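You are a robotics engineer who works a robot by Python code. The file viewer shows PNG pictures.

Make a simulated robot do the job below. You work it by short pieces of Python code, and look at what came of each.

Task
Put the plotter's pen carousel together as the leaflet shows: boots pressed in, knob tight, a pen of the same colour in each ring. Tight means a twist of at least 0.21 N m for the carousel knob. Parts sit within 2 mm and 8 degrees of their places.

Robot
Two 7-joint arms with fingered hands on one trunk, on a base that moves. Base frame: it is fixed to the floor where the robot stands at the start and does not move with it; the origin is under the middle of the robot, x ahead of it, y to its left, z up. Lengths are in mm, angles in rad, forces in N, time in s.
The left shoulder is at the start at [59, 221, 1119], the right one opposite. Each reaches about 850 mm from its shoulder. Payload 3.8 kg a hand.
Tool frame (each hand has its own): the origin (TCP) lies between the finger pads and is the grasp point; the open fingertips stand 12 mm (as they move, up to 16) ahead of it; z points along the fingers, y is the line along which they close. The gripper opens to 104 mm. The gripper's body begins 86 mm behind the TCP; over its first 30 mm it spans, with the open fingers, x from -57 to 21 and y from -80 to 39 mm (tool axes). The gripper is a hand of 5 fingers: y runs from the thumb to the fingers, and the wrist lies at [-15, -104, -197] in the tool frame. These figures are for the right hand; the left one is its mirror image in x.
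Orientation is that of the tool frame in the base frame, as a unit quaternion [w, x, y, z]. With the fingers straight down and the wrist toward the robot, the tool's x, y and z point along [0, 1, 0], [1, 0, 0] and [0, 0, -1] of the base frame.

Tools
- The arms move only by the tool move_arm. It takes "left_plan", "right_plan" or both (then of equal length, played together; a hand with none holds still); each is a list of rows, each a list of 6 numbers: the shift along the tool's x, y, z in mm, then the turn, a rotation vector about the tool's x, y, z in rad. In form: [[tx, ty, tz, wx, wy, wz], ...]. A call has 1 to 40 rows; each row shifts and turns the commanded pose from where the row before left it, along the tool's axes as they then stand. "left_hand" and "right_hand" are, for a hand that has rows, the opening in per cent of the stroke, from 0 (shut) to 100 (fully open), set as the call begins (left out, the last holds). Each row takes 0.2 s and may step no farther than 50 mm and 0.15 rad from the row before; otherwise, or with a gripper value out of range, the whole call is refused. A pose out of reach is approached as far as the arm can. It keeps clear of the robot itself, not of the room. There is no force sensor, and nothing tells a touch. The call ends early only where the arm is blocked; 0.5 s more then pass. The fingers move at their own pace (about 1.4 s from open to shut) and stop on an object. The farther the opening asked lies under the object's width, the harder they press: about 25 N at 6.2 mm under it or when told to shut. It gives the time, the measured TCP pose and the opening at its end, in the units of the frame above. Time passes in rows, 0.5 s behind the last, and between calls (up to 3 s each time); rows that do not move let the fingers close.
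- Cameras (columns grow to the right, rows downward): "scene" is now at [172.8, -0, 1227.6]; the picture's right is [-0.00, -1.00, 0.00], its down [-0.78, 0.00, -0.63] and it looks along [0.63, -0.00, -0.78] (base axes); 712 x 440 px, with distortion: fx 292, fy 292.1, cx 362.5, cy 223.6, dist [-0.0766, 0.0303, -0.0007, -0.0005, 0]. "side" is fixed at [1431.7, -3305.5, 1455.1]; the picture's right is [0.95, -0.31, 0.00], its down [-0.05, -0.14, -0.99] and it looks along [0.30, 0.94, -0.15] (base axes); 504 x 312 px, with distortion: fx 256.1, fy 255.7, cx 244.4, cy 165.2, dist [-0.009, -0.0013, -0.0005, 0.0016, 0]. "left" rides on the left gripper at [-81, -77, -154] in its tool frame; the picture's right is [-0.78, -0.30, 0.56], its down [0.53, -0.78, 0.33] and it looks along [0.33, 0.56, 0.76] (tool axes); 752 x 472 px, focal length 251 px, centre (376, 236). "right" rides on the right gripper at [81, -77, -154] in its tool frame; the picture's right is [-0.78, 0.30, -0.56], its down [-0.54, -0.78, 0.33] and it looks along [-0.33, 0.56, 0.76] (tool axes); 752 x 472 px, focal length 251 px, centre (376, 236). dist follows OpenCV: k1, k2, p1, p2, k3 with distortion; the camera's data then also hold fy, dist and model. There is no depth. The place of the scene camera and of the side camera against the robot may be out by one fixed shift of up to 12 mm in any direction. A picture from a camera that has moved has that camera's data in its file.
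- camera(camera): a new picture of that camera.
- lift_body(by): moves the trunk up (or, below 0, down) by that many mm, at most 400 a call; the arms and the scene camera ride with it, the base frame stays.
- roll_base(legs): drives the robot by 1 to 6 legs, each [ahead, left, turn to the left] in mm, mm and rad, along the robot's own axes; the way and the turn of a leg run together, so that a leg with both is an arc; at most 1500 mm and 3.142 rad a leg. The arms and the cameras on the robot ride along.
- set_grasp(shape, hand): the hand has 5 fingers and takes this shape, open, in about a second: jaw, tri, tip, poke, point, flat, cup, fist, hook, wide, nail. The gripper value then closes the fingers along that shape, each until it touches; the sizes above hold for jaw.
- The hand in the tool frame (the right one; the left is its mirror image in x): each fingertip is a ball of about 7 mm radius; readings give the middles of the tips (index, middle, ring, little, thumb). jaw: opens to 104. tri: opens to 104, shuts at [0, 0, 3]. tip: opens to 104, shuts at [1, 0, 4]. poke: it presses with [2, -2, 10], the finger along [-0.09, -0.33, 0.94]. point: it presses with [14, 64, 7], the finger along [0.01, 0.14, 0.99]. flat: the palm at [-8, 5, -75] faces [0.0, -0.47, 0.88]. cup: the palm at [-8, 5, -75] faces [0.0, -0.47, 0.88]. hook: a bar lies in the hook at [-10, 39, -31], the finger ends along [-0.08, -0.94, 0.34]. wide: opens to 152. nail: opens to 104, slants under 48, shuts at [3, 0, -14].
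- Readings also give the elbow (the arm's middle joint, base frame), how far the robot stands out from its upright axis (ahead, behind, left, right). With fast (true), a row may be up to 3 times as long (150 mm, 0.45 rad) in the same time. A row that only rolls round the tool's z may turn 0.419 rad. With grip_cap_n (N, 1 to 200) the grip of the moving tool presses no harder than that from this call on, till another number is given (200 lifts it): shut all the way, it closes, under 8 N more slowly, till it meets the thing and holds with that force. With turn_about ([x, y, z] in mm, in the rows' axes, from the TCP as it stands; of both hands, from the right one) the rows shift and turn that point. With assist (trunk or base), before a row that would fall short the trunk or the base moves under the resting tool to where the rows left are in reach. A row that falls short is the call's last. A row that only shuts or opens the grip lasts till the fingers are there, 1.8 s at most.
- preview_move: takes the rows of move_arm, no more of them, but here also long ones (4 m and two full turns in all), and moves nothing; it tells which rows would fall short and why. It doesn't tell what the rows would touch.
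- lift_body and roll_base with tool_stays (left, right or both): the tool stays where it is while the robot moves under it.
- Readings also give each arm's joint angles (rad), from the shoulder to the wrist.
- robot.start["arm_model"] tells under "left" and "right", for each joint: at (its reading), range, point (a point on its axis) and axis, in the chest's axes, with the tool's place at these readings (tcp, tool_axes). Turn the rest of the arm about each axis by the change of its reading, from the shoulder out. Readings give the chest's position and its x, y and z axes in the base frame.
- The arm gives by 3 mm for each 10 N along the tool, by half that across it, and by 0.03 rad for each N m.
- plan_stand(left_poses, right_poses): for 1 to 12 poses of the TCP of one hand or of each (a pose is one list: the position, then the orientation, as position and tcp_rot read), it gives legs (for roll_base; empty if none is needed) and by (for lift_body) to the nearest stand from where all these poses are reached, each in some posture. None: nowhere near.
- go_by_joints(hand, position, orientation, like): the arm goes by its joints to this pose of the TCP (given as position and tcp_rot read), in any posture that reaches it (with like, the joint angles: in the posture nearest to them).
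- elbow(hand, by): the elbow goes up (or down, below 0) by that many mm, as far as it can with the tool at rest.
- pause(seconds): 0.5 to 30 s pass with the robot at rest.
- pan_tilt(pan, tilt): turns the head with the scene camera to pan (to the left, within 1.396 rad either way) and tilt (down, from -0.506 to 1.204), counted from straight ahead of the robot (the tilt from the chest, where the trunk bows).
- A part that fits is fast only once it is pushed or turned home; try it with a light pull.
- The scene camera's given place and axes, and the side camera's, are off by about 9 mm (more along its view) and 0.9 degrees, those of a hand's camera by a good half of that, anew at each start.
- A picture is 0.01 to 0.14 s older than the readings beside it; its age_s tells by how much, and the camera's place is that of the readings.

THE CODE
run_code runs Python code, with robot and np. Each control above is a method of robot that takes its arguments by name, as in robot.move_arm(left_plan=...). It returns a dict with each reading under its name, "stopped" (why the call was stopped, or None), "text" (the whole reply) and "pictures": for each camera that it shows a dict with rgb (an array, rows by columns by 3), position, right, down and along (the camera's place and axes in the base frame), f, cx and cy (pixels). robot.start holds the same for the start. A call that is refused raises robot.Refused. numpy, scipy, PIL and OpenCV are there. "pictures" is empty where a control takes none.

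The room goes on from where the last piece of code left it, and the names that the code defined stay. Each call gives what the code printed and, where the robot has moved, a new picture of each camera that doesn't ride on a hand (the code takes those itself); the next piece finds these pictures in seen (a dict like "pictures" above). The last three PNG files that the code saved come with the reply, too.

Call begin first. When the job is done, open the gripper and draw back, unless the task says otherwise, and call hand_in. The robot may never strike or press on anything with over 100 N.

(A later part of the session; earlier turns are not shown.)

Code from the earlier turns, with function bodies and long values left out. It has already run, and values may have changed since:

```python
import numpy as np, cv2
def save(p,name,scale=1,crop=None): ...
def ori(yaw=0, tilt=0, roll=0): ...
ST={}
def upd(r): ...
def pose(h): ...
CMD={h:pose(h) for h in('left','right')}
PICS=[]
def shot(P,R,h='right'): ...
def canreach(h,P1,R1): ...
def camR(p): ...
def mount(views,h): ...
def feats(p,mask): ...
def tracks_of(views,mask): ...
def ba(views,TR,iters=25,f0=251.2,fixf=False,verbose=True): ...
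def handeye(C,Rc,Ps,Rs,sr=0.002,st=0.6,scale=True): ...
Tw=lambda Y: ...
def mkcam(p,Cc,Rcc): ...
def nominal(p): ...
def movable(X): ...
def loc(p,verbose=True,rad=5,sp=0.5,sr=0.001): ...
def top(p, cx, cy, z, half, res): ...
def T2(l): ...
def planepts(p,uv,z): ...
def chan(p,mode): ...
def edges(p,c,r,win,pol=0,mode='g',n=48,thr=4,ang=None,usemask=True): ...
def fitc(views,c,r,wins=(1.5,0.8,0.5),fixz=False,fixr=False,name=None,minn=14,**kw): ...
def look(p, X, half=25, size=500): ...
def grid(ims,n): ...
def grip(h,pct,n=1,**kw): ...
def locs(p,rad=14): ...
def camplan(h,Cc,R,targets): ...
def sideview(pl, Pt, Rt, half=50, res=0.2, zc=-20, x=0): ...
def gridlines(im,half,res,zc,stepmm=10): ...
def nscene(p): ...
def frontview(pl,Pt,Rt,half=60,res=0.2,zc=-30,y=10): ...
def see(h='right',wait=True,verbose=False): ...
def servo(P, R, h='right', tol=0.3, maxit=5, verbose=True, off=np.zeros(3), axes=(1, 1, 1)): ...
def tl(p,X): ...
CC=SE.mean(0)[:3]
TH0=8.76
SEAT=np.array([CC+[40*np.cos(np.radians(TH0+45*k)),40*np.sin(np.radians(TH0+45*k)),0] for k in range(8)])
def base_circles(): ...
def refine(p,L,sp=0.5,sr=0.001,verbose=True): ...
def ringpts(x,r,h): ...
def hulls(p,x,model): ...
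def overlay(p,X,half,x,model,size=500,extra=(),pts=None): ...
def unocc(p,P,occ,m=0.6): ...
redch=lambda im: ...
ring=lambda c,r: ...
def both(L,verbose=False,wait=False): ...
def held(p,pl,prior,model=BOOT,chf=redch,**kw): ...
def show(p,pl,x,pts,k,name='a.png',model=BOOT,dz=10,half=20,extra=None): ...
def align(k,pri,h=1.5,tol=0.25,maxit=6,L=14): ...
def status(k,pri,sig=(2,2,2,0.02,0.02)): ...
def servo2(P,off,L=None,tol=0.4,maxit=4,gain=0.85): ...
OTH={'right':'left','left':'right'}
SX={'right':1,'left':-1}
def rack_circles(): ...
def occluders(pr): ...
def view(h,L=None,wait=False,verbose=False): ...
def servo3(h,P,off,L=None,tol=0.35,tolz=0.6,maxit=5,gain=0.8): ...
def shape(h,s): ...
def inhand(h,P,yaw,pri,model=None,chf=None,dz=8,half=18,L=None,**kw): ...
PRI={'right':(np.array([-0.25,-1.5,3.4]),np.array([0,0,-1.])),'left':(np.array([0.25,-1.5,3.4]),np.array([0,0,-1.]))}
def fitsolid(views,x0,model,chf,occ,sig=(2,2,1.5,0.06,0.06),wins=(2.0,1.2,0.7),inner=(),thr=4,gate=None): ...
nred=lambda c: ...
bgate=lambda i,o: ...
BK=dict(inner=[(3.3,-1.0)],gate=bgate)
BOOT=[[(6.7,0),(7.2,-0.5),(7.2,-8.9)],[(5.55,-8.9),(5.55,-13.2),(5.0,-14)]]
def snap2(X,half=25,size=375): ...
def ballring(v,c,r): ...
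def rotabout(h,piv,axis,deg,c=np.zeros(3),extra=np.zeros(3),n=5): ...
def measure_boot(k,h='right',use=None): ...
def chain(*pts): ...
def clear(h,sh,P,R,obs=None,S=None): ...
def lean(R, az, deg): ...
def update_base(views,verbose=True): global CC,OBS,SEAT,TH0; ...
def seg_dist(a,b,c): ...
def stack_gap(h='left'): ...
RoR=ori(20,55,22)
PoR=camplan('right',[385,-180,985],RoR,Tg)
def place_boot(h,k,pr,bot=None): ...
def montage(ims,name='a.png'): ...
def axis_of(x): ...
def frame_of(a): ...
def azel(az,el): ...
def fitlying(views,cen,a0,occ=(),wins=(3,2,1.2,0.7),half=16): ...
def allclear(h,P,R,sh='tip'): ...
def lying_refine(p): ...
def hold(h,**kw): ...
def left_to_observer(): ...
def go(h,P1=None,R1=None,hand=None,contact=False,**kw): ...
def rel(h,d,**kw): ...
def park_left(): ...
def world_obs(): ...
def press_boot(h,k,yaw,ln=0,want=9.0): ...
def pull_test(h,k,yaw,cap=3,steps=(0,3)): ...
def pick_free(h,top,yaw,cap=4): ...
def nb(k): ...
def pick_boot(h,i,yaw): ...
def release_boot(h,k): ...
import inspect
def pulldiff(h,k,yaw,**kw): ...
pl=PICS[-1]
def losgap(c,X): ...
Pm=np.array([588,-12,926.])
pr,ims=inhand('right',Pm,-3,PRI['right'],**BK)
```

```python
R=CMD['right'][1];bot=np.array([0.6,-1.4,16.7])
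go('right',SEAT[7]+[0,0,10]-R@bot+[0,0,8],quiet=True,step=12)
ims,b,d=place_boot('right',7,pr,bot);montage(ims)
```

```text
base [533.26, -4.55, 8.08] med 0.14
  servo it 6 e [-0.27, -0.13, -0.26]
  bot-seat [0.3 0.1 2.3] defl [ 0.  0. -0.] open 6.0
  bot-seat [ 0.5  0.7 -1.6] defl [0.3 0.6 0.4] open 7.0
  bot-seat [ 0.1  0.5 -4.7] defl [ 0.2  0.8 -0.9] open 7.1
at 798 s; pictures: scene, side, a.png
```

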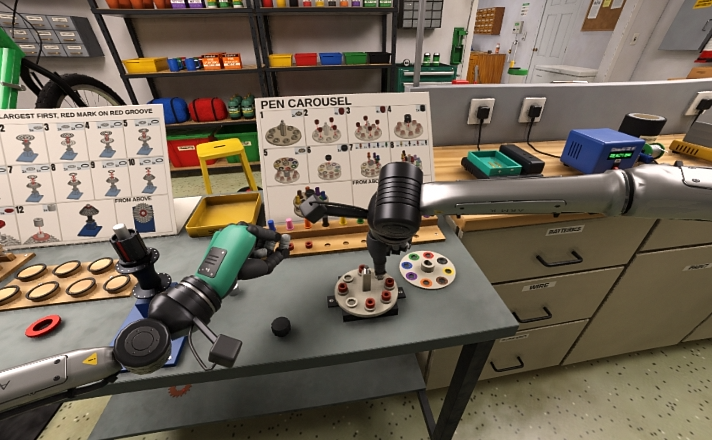

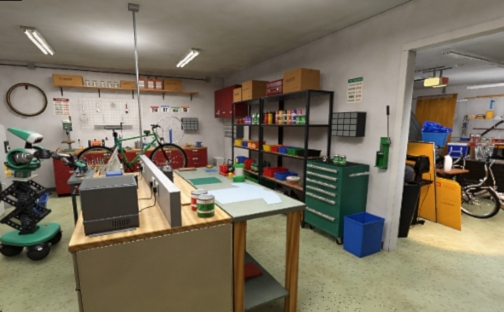

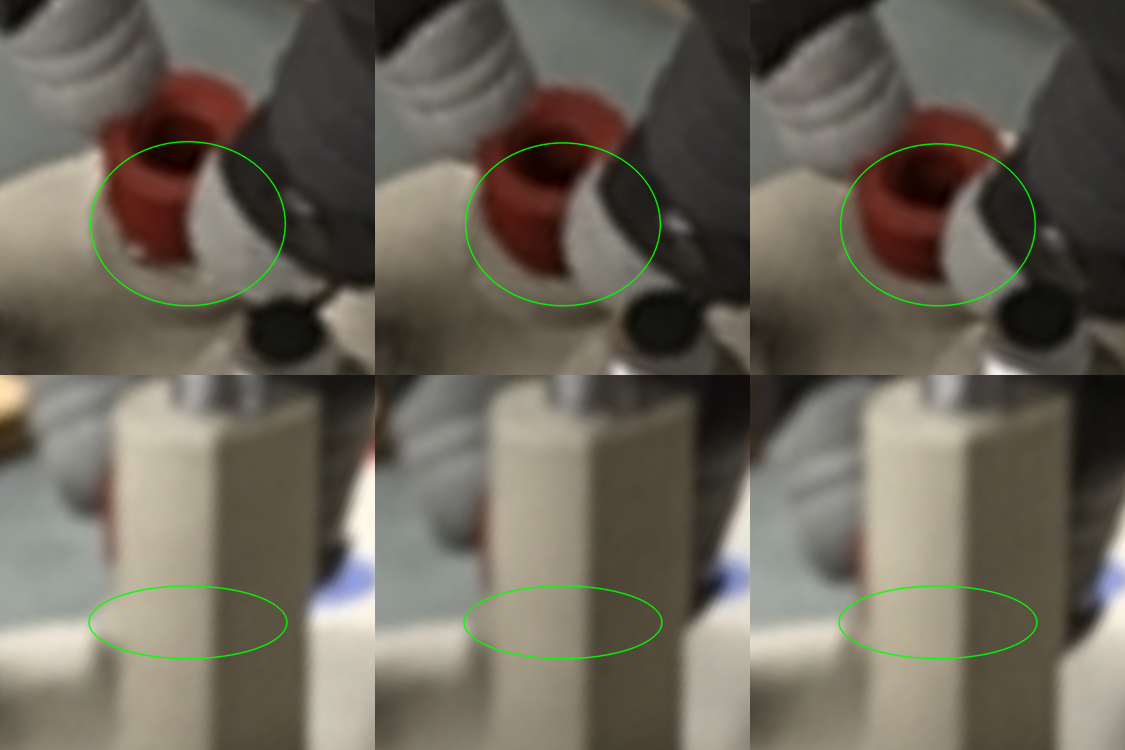

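```python
ims=release_boot('right',7);save(grid(ims,2),'a.png')
for y in(15,30,40,45):
    for ln in(0,10):
        R=lean(ori(y,0),TH0+45*7,ln);po0=np.array([2.7,-0.5,3.0])
        print(y,ln,clear('right','poke',SEAT[7]+[0,0,13]-R@po0,R),canreach('right',SEAT[7]+[0,0,5]-R@po0,R))
```

```text
boot 7 top-seat [-0.35, 0.07, 9.49] tilt [-1.2  0.9]
15 0 7.3 True
15 10 12.6 True
30 0 12.6 True
30 10 17.3 True
40 0 15.5 True
40 10 20.8 True
45 0 16.8 True
45 10 22.2 True
at 803 s; pictures: scene, side, a.png
```

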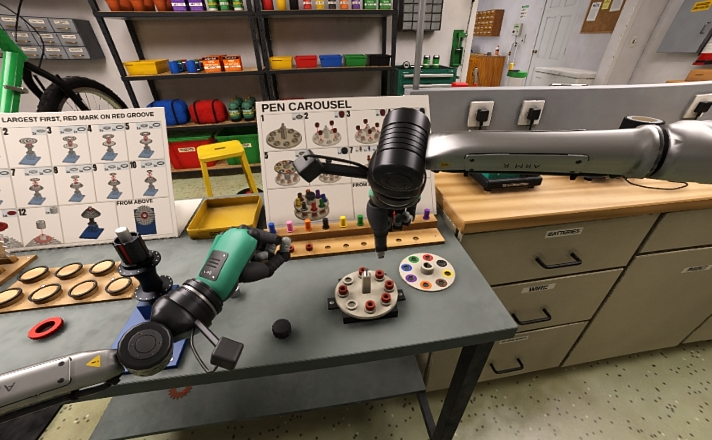

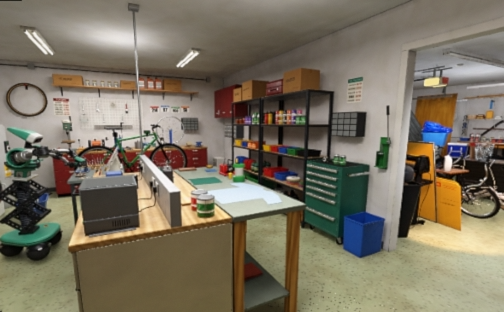

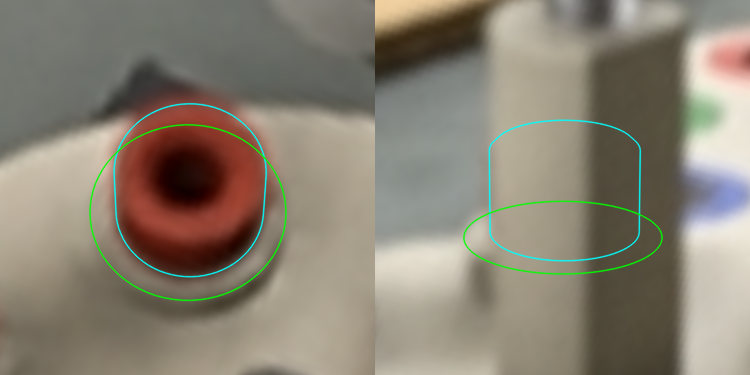

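```python
update_base([view('right'),view('left')])
ims=press_boot('right',7,30,0,want=12);ims+=measure_boot(7,'right');montage([ims[:2],ims[2:]],'b.png')
pulldiff('right',7,-3)
```

```text
base [533.3, -4.51, 8.09] med 0.12
  poke tip [1.8 0.6 3.6]
  servo it 2 e [0.13, -0.06, -0.17]
  ball-seat [ 0.3 -0.7 17. ] defl [ 0.  -0.8  1.2]
  ball-seat [ 0.8 -0.4 16.7] defl [ 0.5 -0.5  4.4]
  ball-seat [ 0.4 -0.7 14.8] defl [ 0.9 -0.6  7.4]
  ball-seat [-1.1 -0.7 15.2] defl [ 1.6 -0.2 10.1]
  ball-seat [-1.3 -0.8 15.6] defl [ 1.3 -0.3 12.7]
boot 7 top-seat [0.26, 0.59, 9.86] tilt [-1.7  0.3]
  base [533.71, -4.5, 9.13] med 0.13
  servo it 2 e [0.35, 0.38, -0.0]
  servo it 1 e [-0.12, -0.07, -0.12]
  pull Pt-seat [ 1.1 -0.5 11.7] defl [0. 0. 0.] open 8.3
  pull Pt-seat [ 1.1 -0.2 14.4] defl [ 0.   0.3 -0.3] open 8.0
boot 7 top-seat [-0.15, 0.13, 9.7] tilt [-1.   0.9]
at 833 s; pictures: scene, side, b.png, a.png
```

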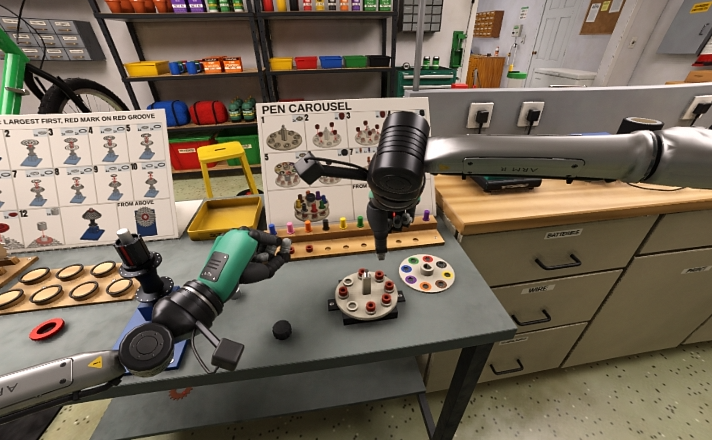

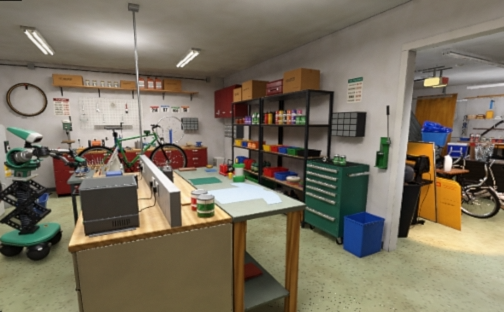

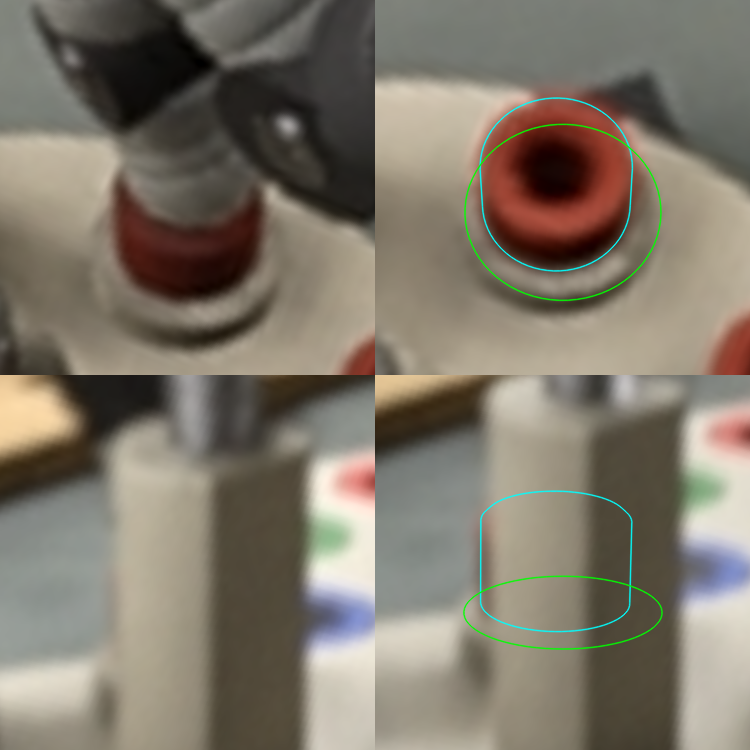

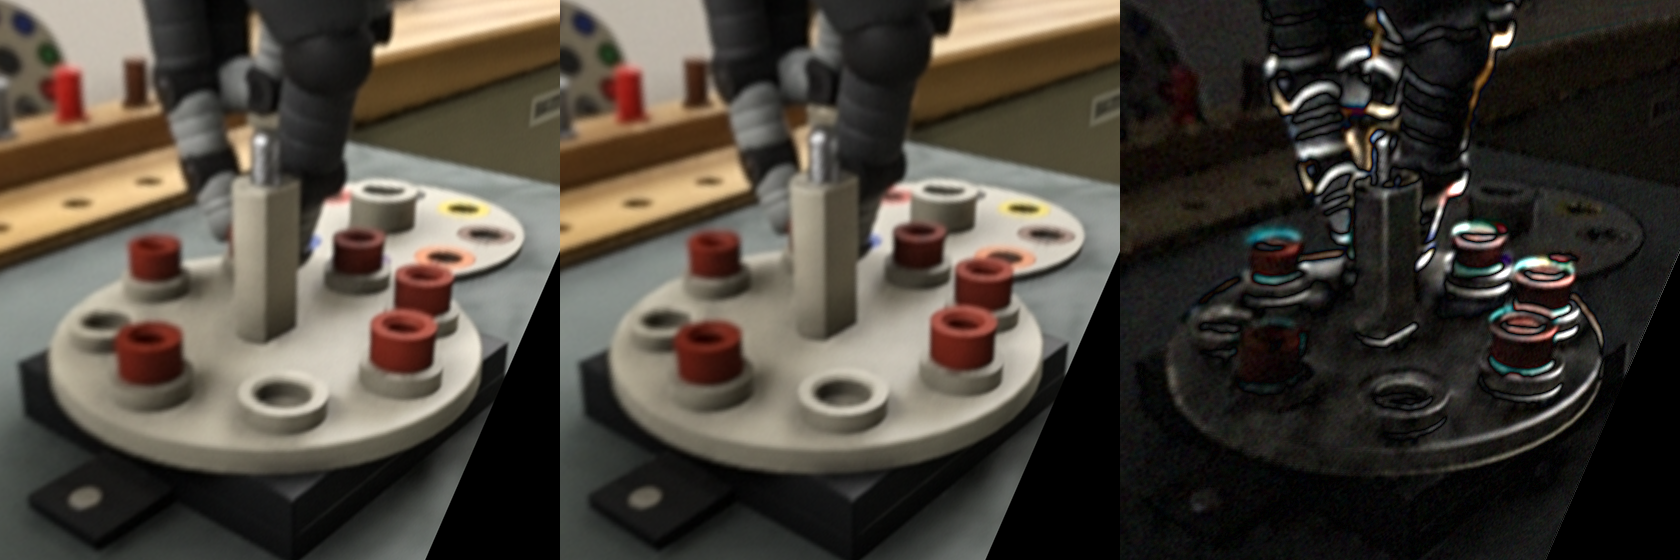

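```python
rel('left',[-10,0,150],quiet=True)
rel('right',[0,-60,80],quiet=True);hold('right',grip_cap_n=200);shape('right','fist')
go('right',PoR+[0,0,85],RoR,quiet=True);go('right',PoR,RoR,step=22,quiet=True)
go('left',[600,130,1080],ori(20,25),quiet=True)
print(stack_gap(),ST['left_elbow'],ST['left_joint angles'])
upd(robot.elbow(hand='left',by=120));print(ST['left_elbow'],ST['left_joint angles'])
print(canreach('left',[666,115,1000],ori(48,0)))
```

```text
202 [307.2, 378.5, 1147.0] [1.82, 0.667, -1.389, 1.913, 0.616, -1.702, 1.417]
[271.3, 364.4, 1268.6] [2.388, 0.606, -2.016, 1.913, 0.953, -1.405, 1.71]
True
at 844 s; pictures: scene, side
```

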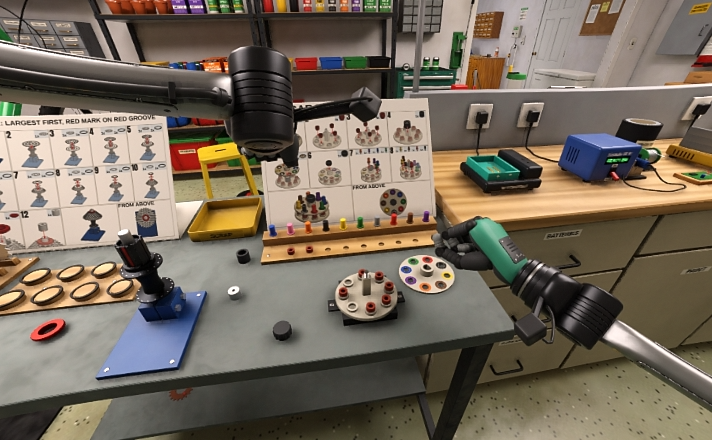

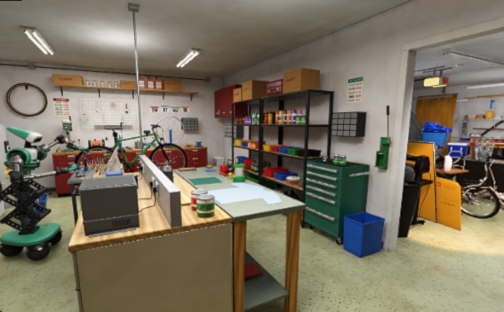

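```python
go('left',[660,115,1000],ori(48,0),quiet=True);print(stack_gap(),ST['left_elbow'],ST['left_joint angles'])
ims=pick_boot('left',1,48);save(grid(ims,3),'a.png')
```

```text
230 [334.6, 266.8, 1210.1] [2.115, 0.244, -1.937, 1.136, 1.365, -1.552, 1.681]
  servo it 1 e [-0.31, -0.5, 0.01]
  boot seen at [-0.01, -0.19] 3.37
  servo it 2 e [0.07, 0.18, -0.11]
  closed 5.3 [-1.2, 11.0, 4.8] [0.6, -12.8, 3.3]
at 857 s; pictures: scene, side, a.png
```

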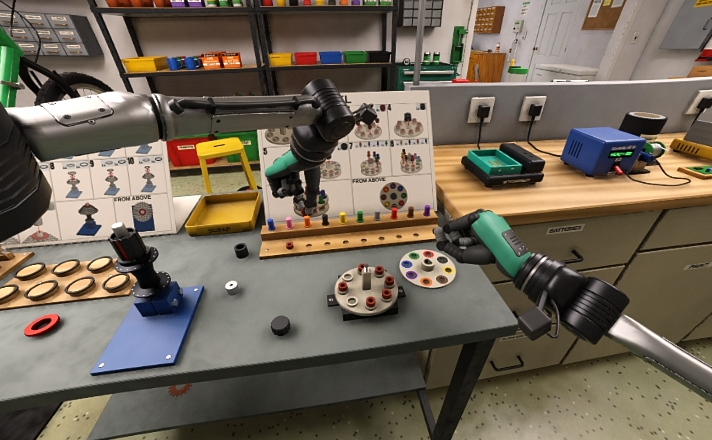

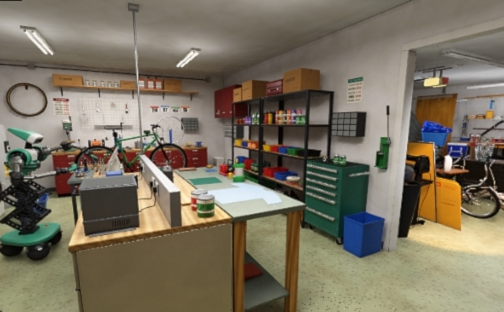

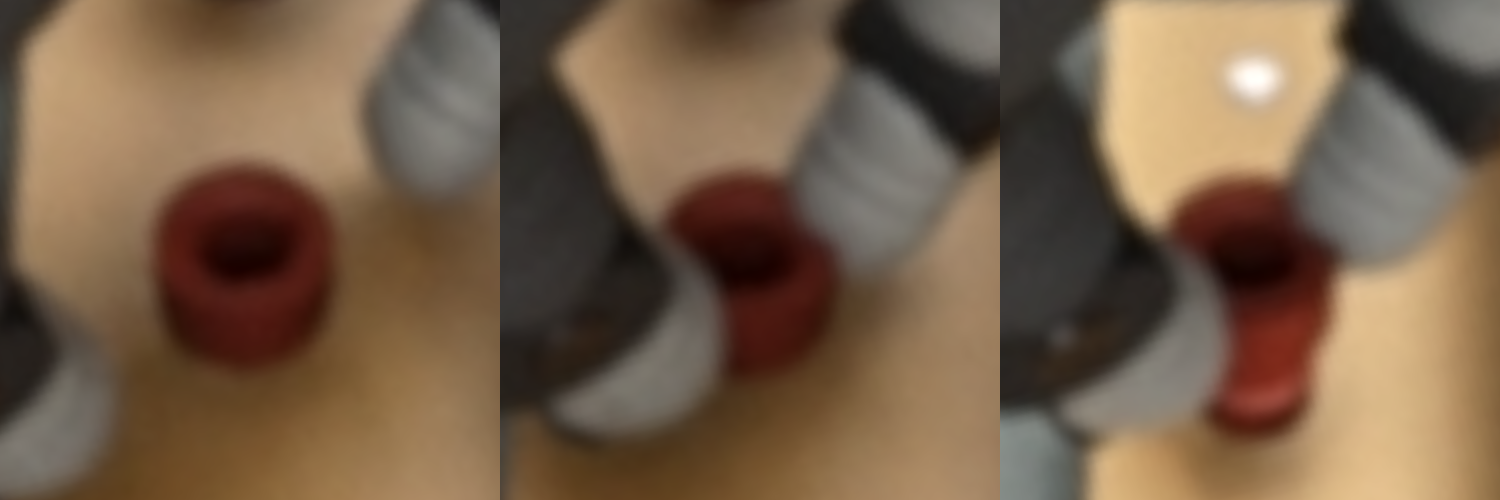

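```python
print([(y,clear('left','tip',SEAT[3]+[0,0,12],ori(y,0))) for y in(-10,-2,5,15)],canreach('left',SEAT[3]+[0,0,10],ori(-2,0)))
pr,ims=inhand('left',SEAT[3]+[0,0,31],-2,PRI['left'],**BK);save(grid(ims,2),'a.png');print(pr, pr[0]-14*pr[1],ST['left_joint angles'])
```

```text
[(-10, np.float64(1.0)), (-2, np.float64(4.9)), (5, np.float64(8.5)), (15, np.float64(13.6))] True
  inhand top [-0.85, -0.8, 1.96] axis deg [-1.2, 2.8]
(array([-0.9, -0.8,  2. ]), array([-0.,  0., -1.])) [-0.6 -1.5 15.9] [2.079, 0.522, -1.925, 1.993, 1.091, -1.225, 1.576]
at 860 s; pictures: scene, side, a.png
```

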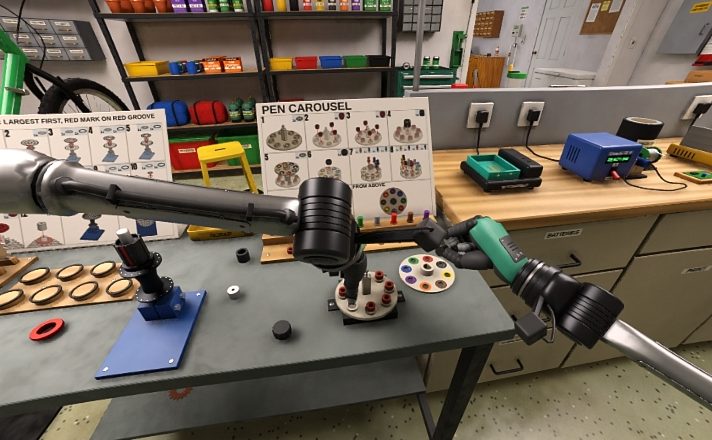

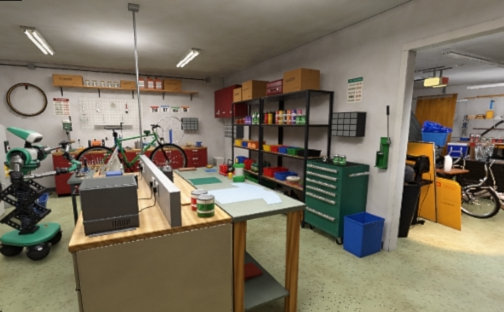

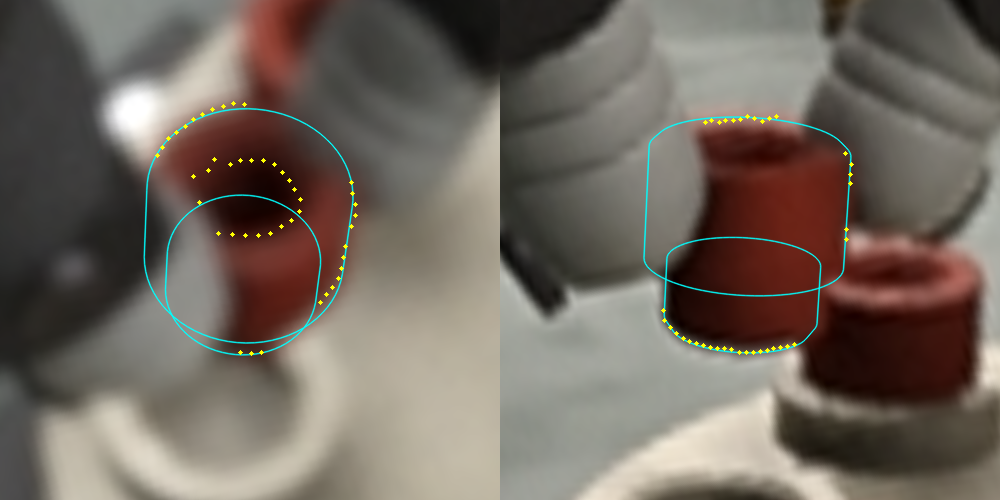

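```python
ims,b,d=place_boot('left',3,pr);montage(ims)
```

```text
base [533.37, -4.8, 9.16] med 0.18
  servo it 6 e [0.14, -0.23, -0.32]
  bot-seat [-0.2  0.2  2.4] defl [-0. -0.  0.] open 4.0
  bot-seat [ 0.  -0.1 -2.8] defl [ 0.1 -0.2 -0.8] open 3.9
  bot-seat [ 0.2 -0.1 -4.1] defl [ 0.3 -0.2 -0.3] open 3.9
at 866 s; pictures: scene, side, a.png
```

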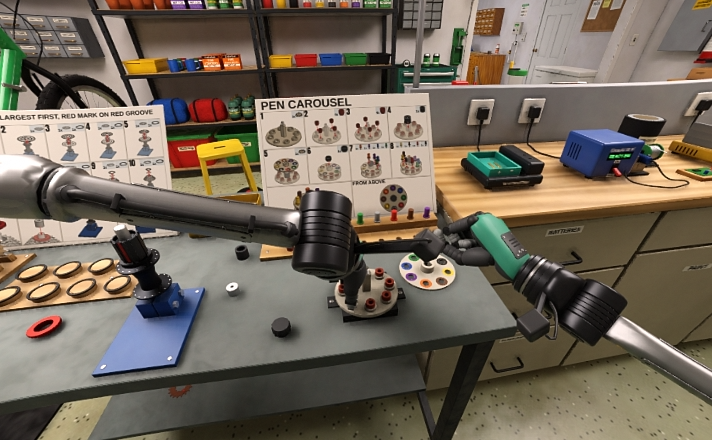

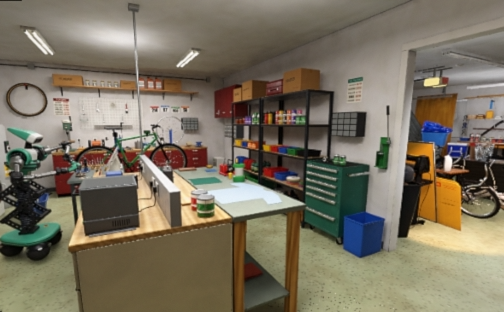

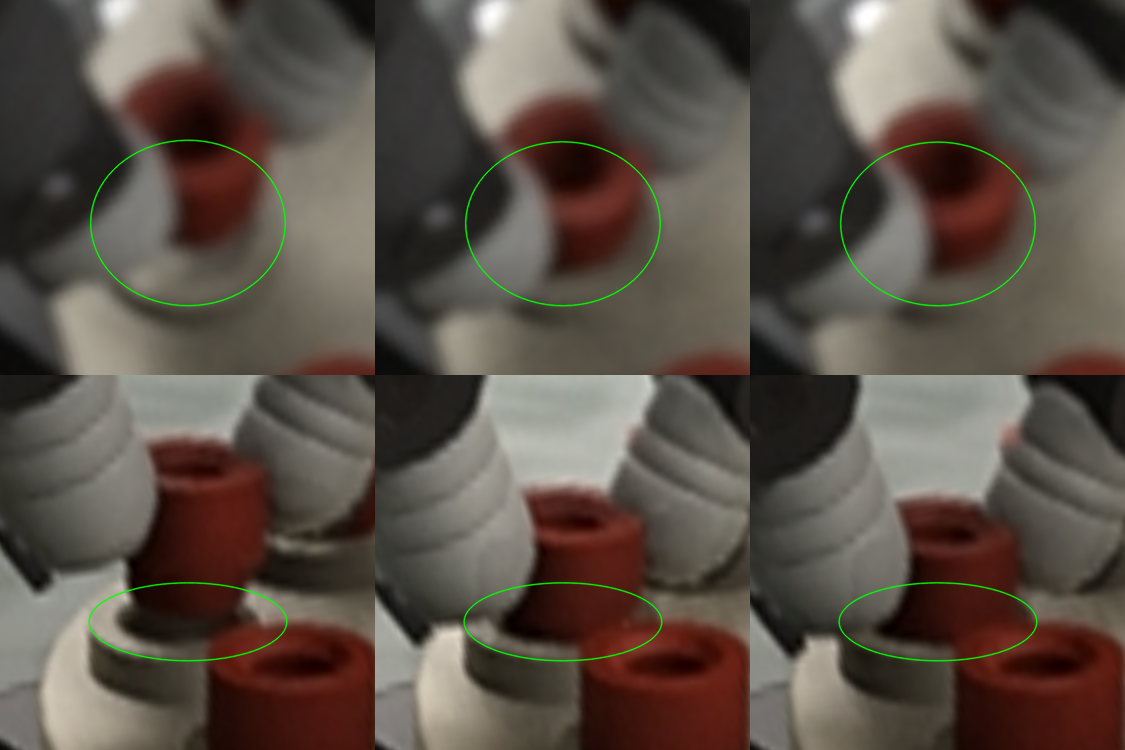

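```python
ims=release_boot('left',3)
update_base([view('right'),view('left')])
ims=press_boot('left',3,15,0,want=12);ims+=measure_boot(3,'left');montage([ims[:2],ims[2:]],'b.png')
```

```text
boot 3 top-seat [0.4, 0.52, 9.07] tilt [-0.1 -1.3]
  base [533.41, -4.66, 8.58] med 0.21
  poke tip [-1.4  1.7  2.6]
  servo it 1 e [-0.13, 0.08, -0.53]
  ball-seat [-1.  0. 15.] defl [-0.2  0.6  1. ]
  ball-seat [-0.6  0.3 14.8] defl [0.2 0.8 4.2]
  ball-seat [-0.9  0.5 14.3] defl [0.6 1.2 7.2]
  ball-seat [-0.6  0.5 14.5] defl [ 0.9  1.1 10.9]
  ball-seat [-1.1  0.4 13.9] defl [ 0.3  1.  11.7]
boot 3 top-seat [0.23, 0.56, 9.02] tilt [-0.2 -1.9]
at 885 s; pictures: scene, side, b.png
```

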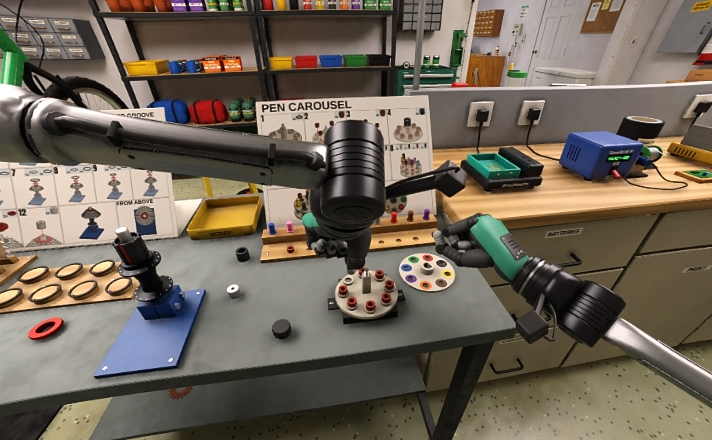

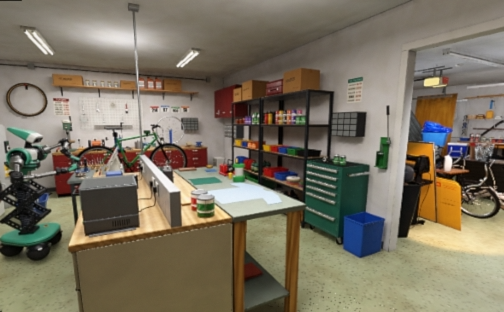

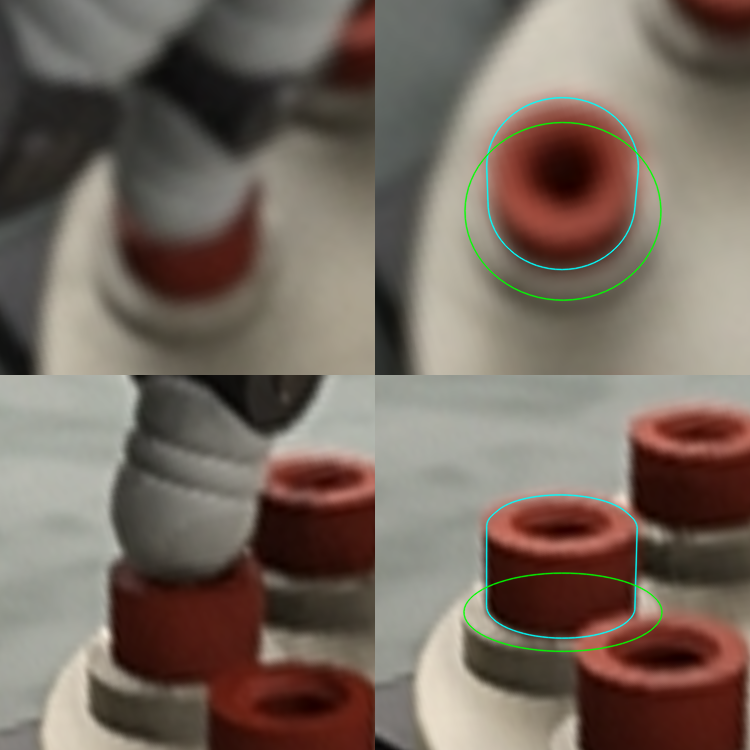

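```python
pulldiff('left',3,-2)
```

```text
base [533.14, -4.95, 8.19] med 0.22
  servo it 1 e [-0.14, 0.04, -0.43]
  servo it 1 e [0.21, -0.21, -0.51]
  pull Pt-seat [ 0.9  1.  13. ] defl [0. 0. 0.] open 6.4
  pull Pt-seat [ 0.8  0.8 16.5] defl [-0.1 -0.3  0.4] open 3.7
boot 3 top-seat [-1.93, 1.26, 9.76] tilt [-6.6 -1.3]
at 899 s; pictures: scene, side, a.png
```

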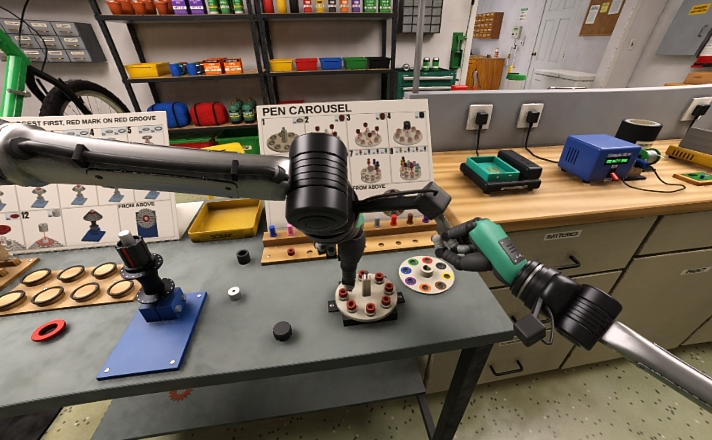

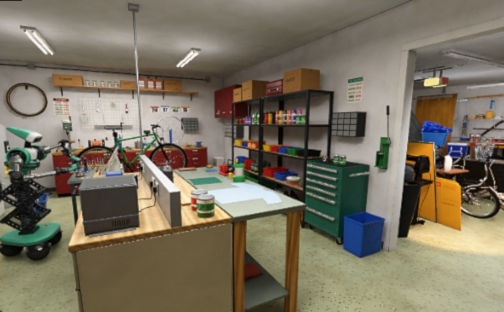

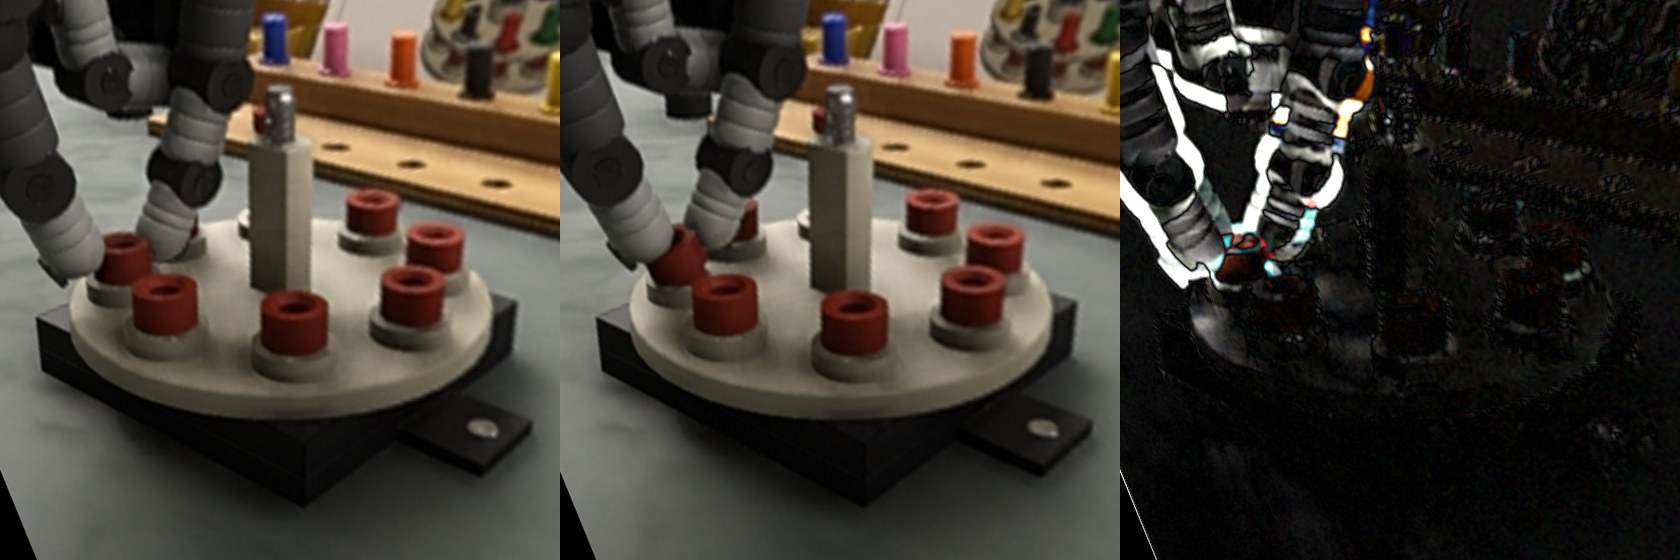

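```python
update_base([view('right'),view('left')])
ims=measure_boot(3,'left')
ims+=[look(v,SEAT[3]+[0,0,5],18,375) for v in PICS[-2:]]
save(grid(ims,2),'a.png')
```

```text
base [532.94, -5.14, 8.62] med 0.21
boot 3 top-seat [-1.88, 1.45, 9.85] tilt [-6.7 -1. ]
at 899 s; pictures: a.png
```

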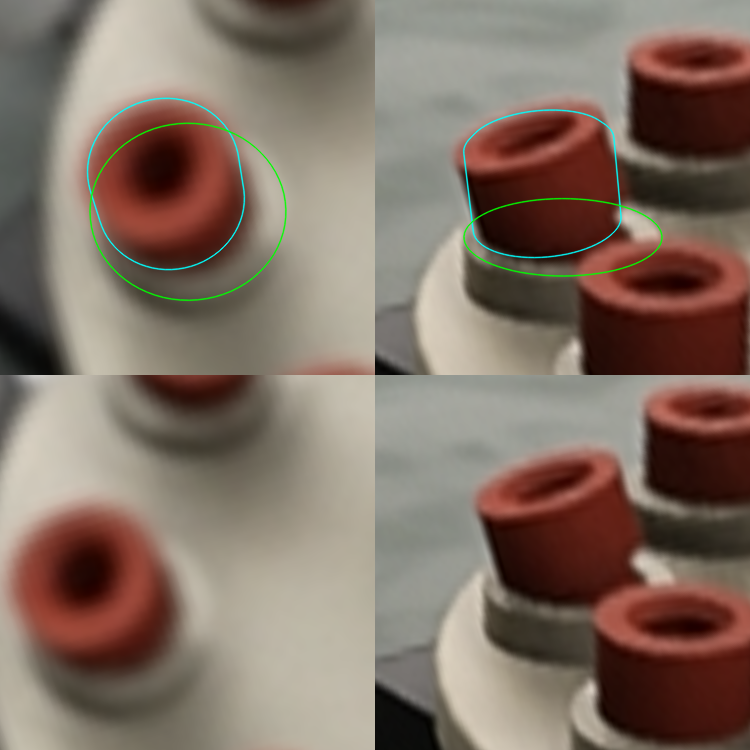

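```python
Lc=base_circles();p=view('left',Lc);pl=view('right',Lc)
x,pts,med=fitsolid([p,pl],np.r_[SEAT[3]+[-2.5,1.5,10.5],-0.25,0],[BOOT[0]],redch,occluders(p),sig=(3,3,3,0.3,0.3),**BK)
print(x[:3]-SEAT[3],np.degrees(x[3:]),med)
def poke_to(h,k,yaw,z0=23,ln=0,dxy=(0,0)):
    if CMD[h][0][2]<945: rel(h,[0,0,960-CMD[h][0][2]],quiet=True)
    hold(h,grip_cap_n=200);shape(h,'poke');upd(robot.pause(seconds=1.5))
    R=lean(ori(yaw,0),TH0+45*k,ln);Lc=base_circles();po0=np.array([2.7*SX[h],-0.5,3.0])
    assert clear(h,'poke',SEAT[k]+[0,0,13]-R@po0,R)>6
    assert canreach(h,SEAT[k]+[0,0,0]-R@po0,R)
    go(h,SEAT[k]+[0,0,72]-R@po0,R,quiet=True)
    go(h,SEAT[k]+[0,0,z0+5]-R@po0,R,step=16,quiet=True)
    po=np.array(ST[h+'_fingertips'][0]);print('  poke tip',po);assert np.linalg.norm(po-po0)<3.5
    po=0.7*po+0.3*po0+[0,-0.5,0]
    p,e=servo3(h,SEAT[k]+[*dxy,z0],po,Lc,tol=0.4,tolz=1)
    return p,e,po
def psnap(h,k,c0,r0):
    Lc=base_circles();p=view(h,Lc);pl=view(OTH[h],Lc);b=p['Pt']+p['Rt']@ST[h+'_fingertips'][0]-SEAT[k];d=p['Pt']-CMD[h][0]-c0
    print('  ball-seat',b,'defl',d,'read',pose(h)[0]-CMD[h][0]-r0,'tip',ST[h+'_fingertips'][0])
    return [overlay(v,SEAT[k]+[0,0,8],18,None,None,375,[ring(SEAT[k],9.57)]) for v in(p,pl)],b,d
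p,e,po=poke_to('left',3,15,23,dxy=(0.5,0))
c0=p['Pt']-CMD['left'][0];r0=pose('left')[0]-CMD['left'][0];ims=[]
for dz in(-3+e[2],-2.5,-2.5):
    rel('left',[0,0,dz],n=4,quiet=True);im,b,d=psnap('left',3,c0,r0);ims.append(im)
    if d[2]>1.5: break
montage(ims)
```

```text
[-2.6  1.5 10. ] [-14.9   0.7] 0.28680108157161804
  poke tip [-1.6  1.2  3.5]
  servo it 2 e [-0.18, 0.09, -0.46]
  ball-seat [ 1.6  0.4 19.3] defl [ 0.1 -0.1 -0.5] read [-1.8  1.6 -1.1] tip [-1.6, 1.2, 3.5]
  ball-seat [ 1.6  0.3 17.4] defl [-0.  -0.1  0.1] read [-1.8  1.2 -0.8] tip [-1.6, 1.2, 3.5]
  ball-seat [ 1.5  0.3 15.5] defl [-0.1 -0.2  0.6] read [-1.8 -0.1 -0.1] tip [-1.6, 1.2, 3.5]
at 909 s; pictures: scene, side, a.png
```

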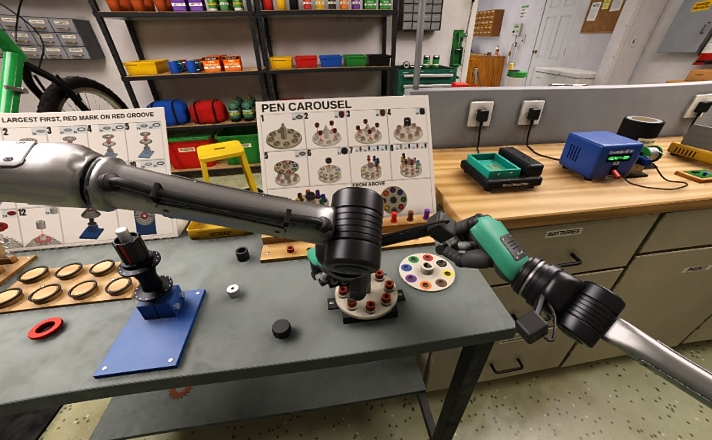

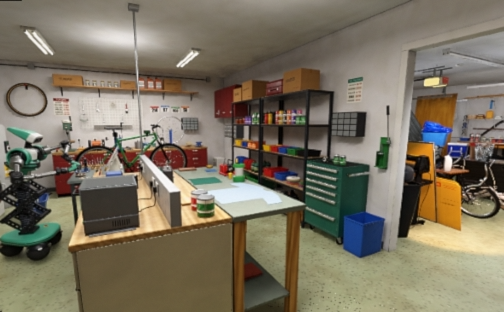

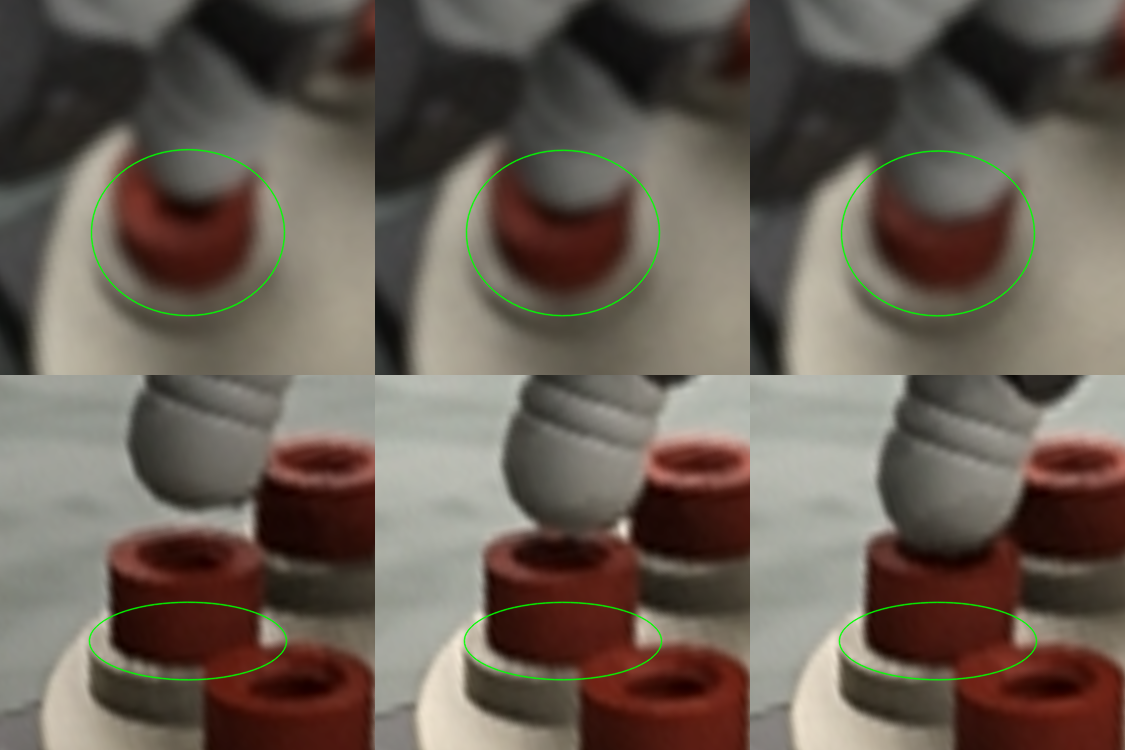

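```python
rel('left',[-1.1,-0.3,0.3],n=2,quiet=True);ims=[];tot=0
for dz in(-3.5,-3.5,-3.5,-3,-2.5):
    rel('left',[0,0,dz],n=3,quiet=True);tot+=dz;im,b,d=psnap('left',3,c0,r0);ims.append(im)
    if d[2]>14.3 or np.linalg.norm(b[:2])>3 or b[2]<12.5: break
upd(robot.pause(seconds=1.0));im,b,d=psnap('left',3,c0,r0)
pw=PICS[-1]
rel('left',[0,0,-tot+4],n=7,quiet=True);rel('left',[0,0,50],quiet=True)
montage(ims[-3:]+[im]);save(look(pw,[*CC[:2],905],80,700),'b.png');measure_boot(3,'left');
```

```text
ball-seat [-1.1 -0.4 14.4] defl [0.1 0.3 2.6] read [-1.3  0.9  2.6] tip [-2.0, -0.7, 3.3]
  ball-seat [-1.9 -1.2 14.9] defl [0.4 0.8 5.1] read [-0.6  1.7  4.1] tip [-2.9, -2.1, 1.9]
  ball-seat [-1.7 -0.1 14.3] defl [-0.3  0.3  8.2] read [-1.4  1.4  8.4] tip [-1.6, -0.8, 2.0]
  ball-seat [-1.4 -0.1 14.4] defl [ 0.1  0.4 11.6] read [-1.3  1.5 11.3] tip [-1.7, -0.9, 2.4]
  ball-seat [-1.2  0.  14. ] defl [ 0.3  0.5 13.7] read [-1.6  1.3 13.4] tip [-1.7, -0.9, 2.4]
  ball-seat [-0.5 -0.3 13.5] defl [ 0.2  0.3 14.1] read [-1.5  1.2 13.9] tip [-2.1, -0.2, 3.2]
boot 3 top-seat [0.36, 0.76, 9.06] tilt [-0.1 -1.8]
at 918 s; pictures: scene, side, a.png, b.png
```

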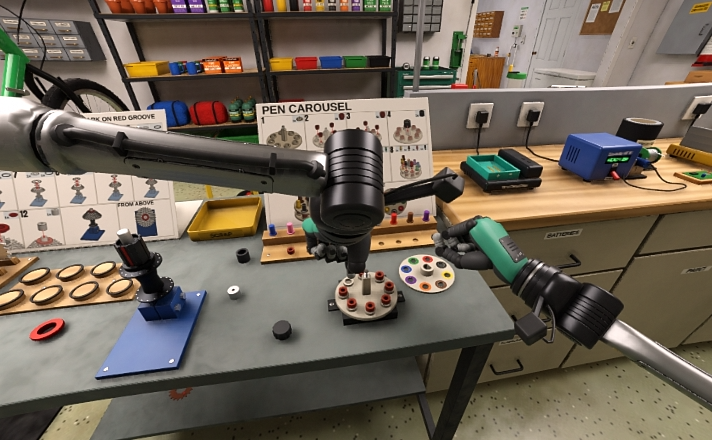

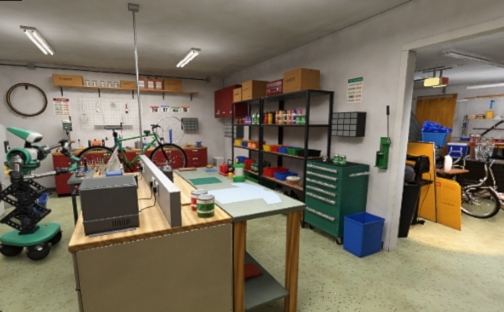

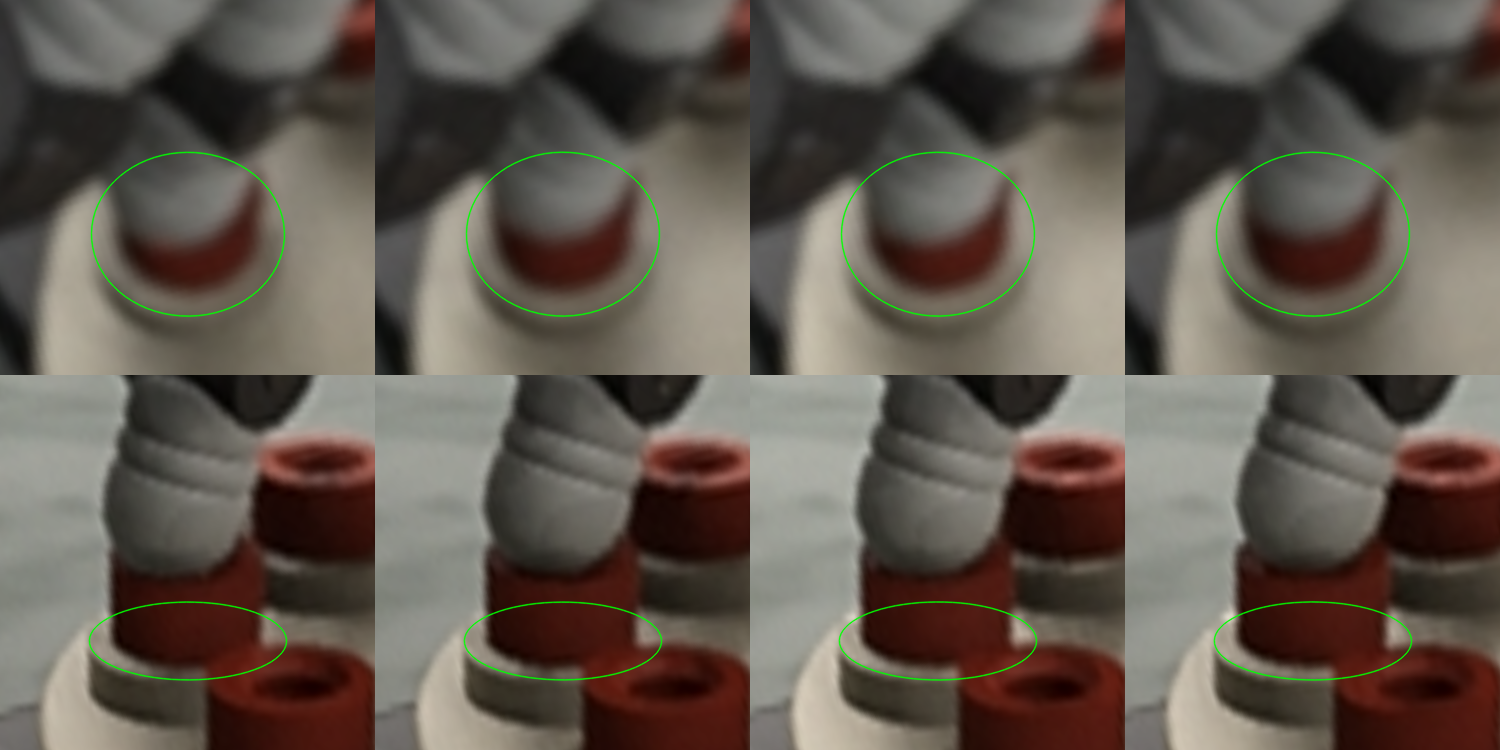

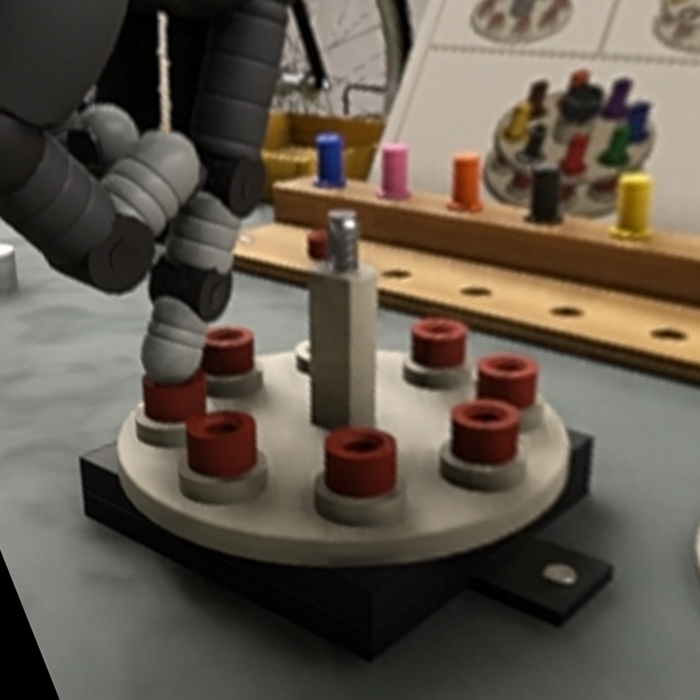

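```python
src=inspect.getsource(pull_test).replace("cap=3,steps=(0,3)","cap=3,steps=(0,2.5),zg=11").replace("SEAT[k]+[0,0,12],off","SEAT[k]+[0,0,zg],off").replace("-1.2 if h=='right' else -0.2","-1.2 if h=='right' else -0.8").replace("tolz=0.6,maxit=4","tolz=0.5,maxit=5")
exec(src);PULLSRC=src
pulldiff('left',3,-2)
```

```text
base [533.46, -4.66, 7.95] med 0.17
  servo it 3 e [0.27, -0.54, -0.21]
  servo it 5 e [0.25, 0.01, 0.1]
  pull Pt-seat [ 0.6  0.1 11.6] defl [0. 0. 0.] open 9.6
  pull Pt-seat [ 1.2 -0.1 13.5] defl [ 0.7 -0.2 -0.5] open 9.4
boot 3 top-seat [-0.25, -0.25, 9.21] tilt [ 0.1 -1.9]
at 935 s; pictures: scene, side, a.png
```

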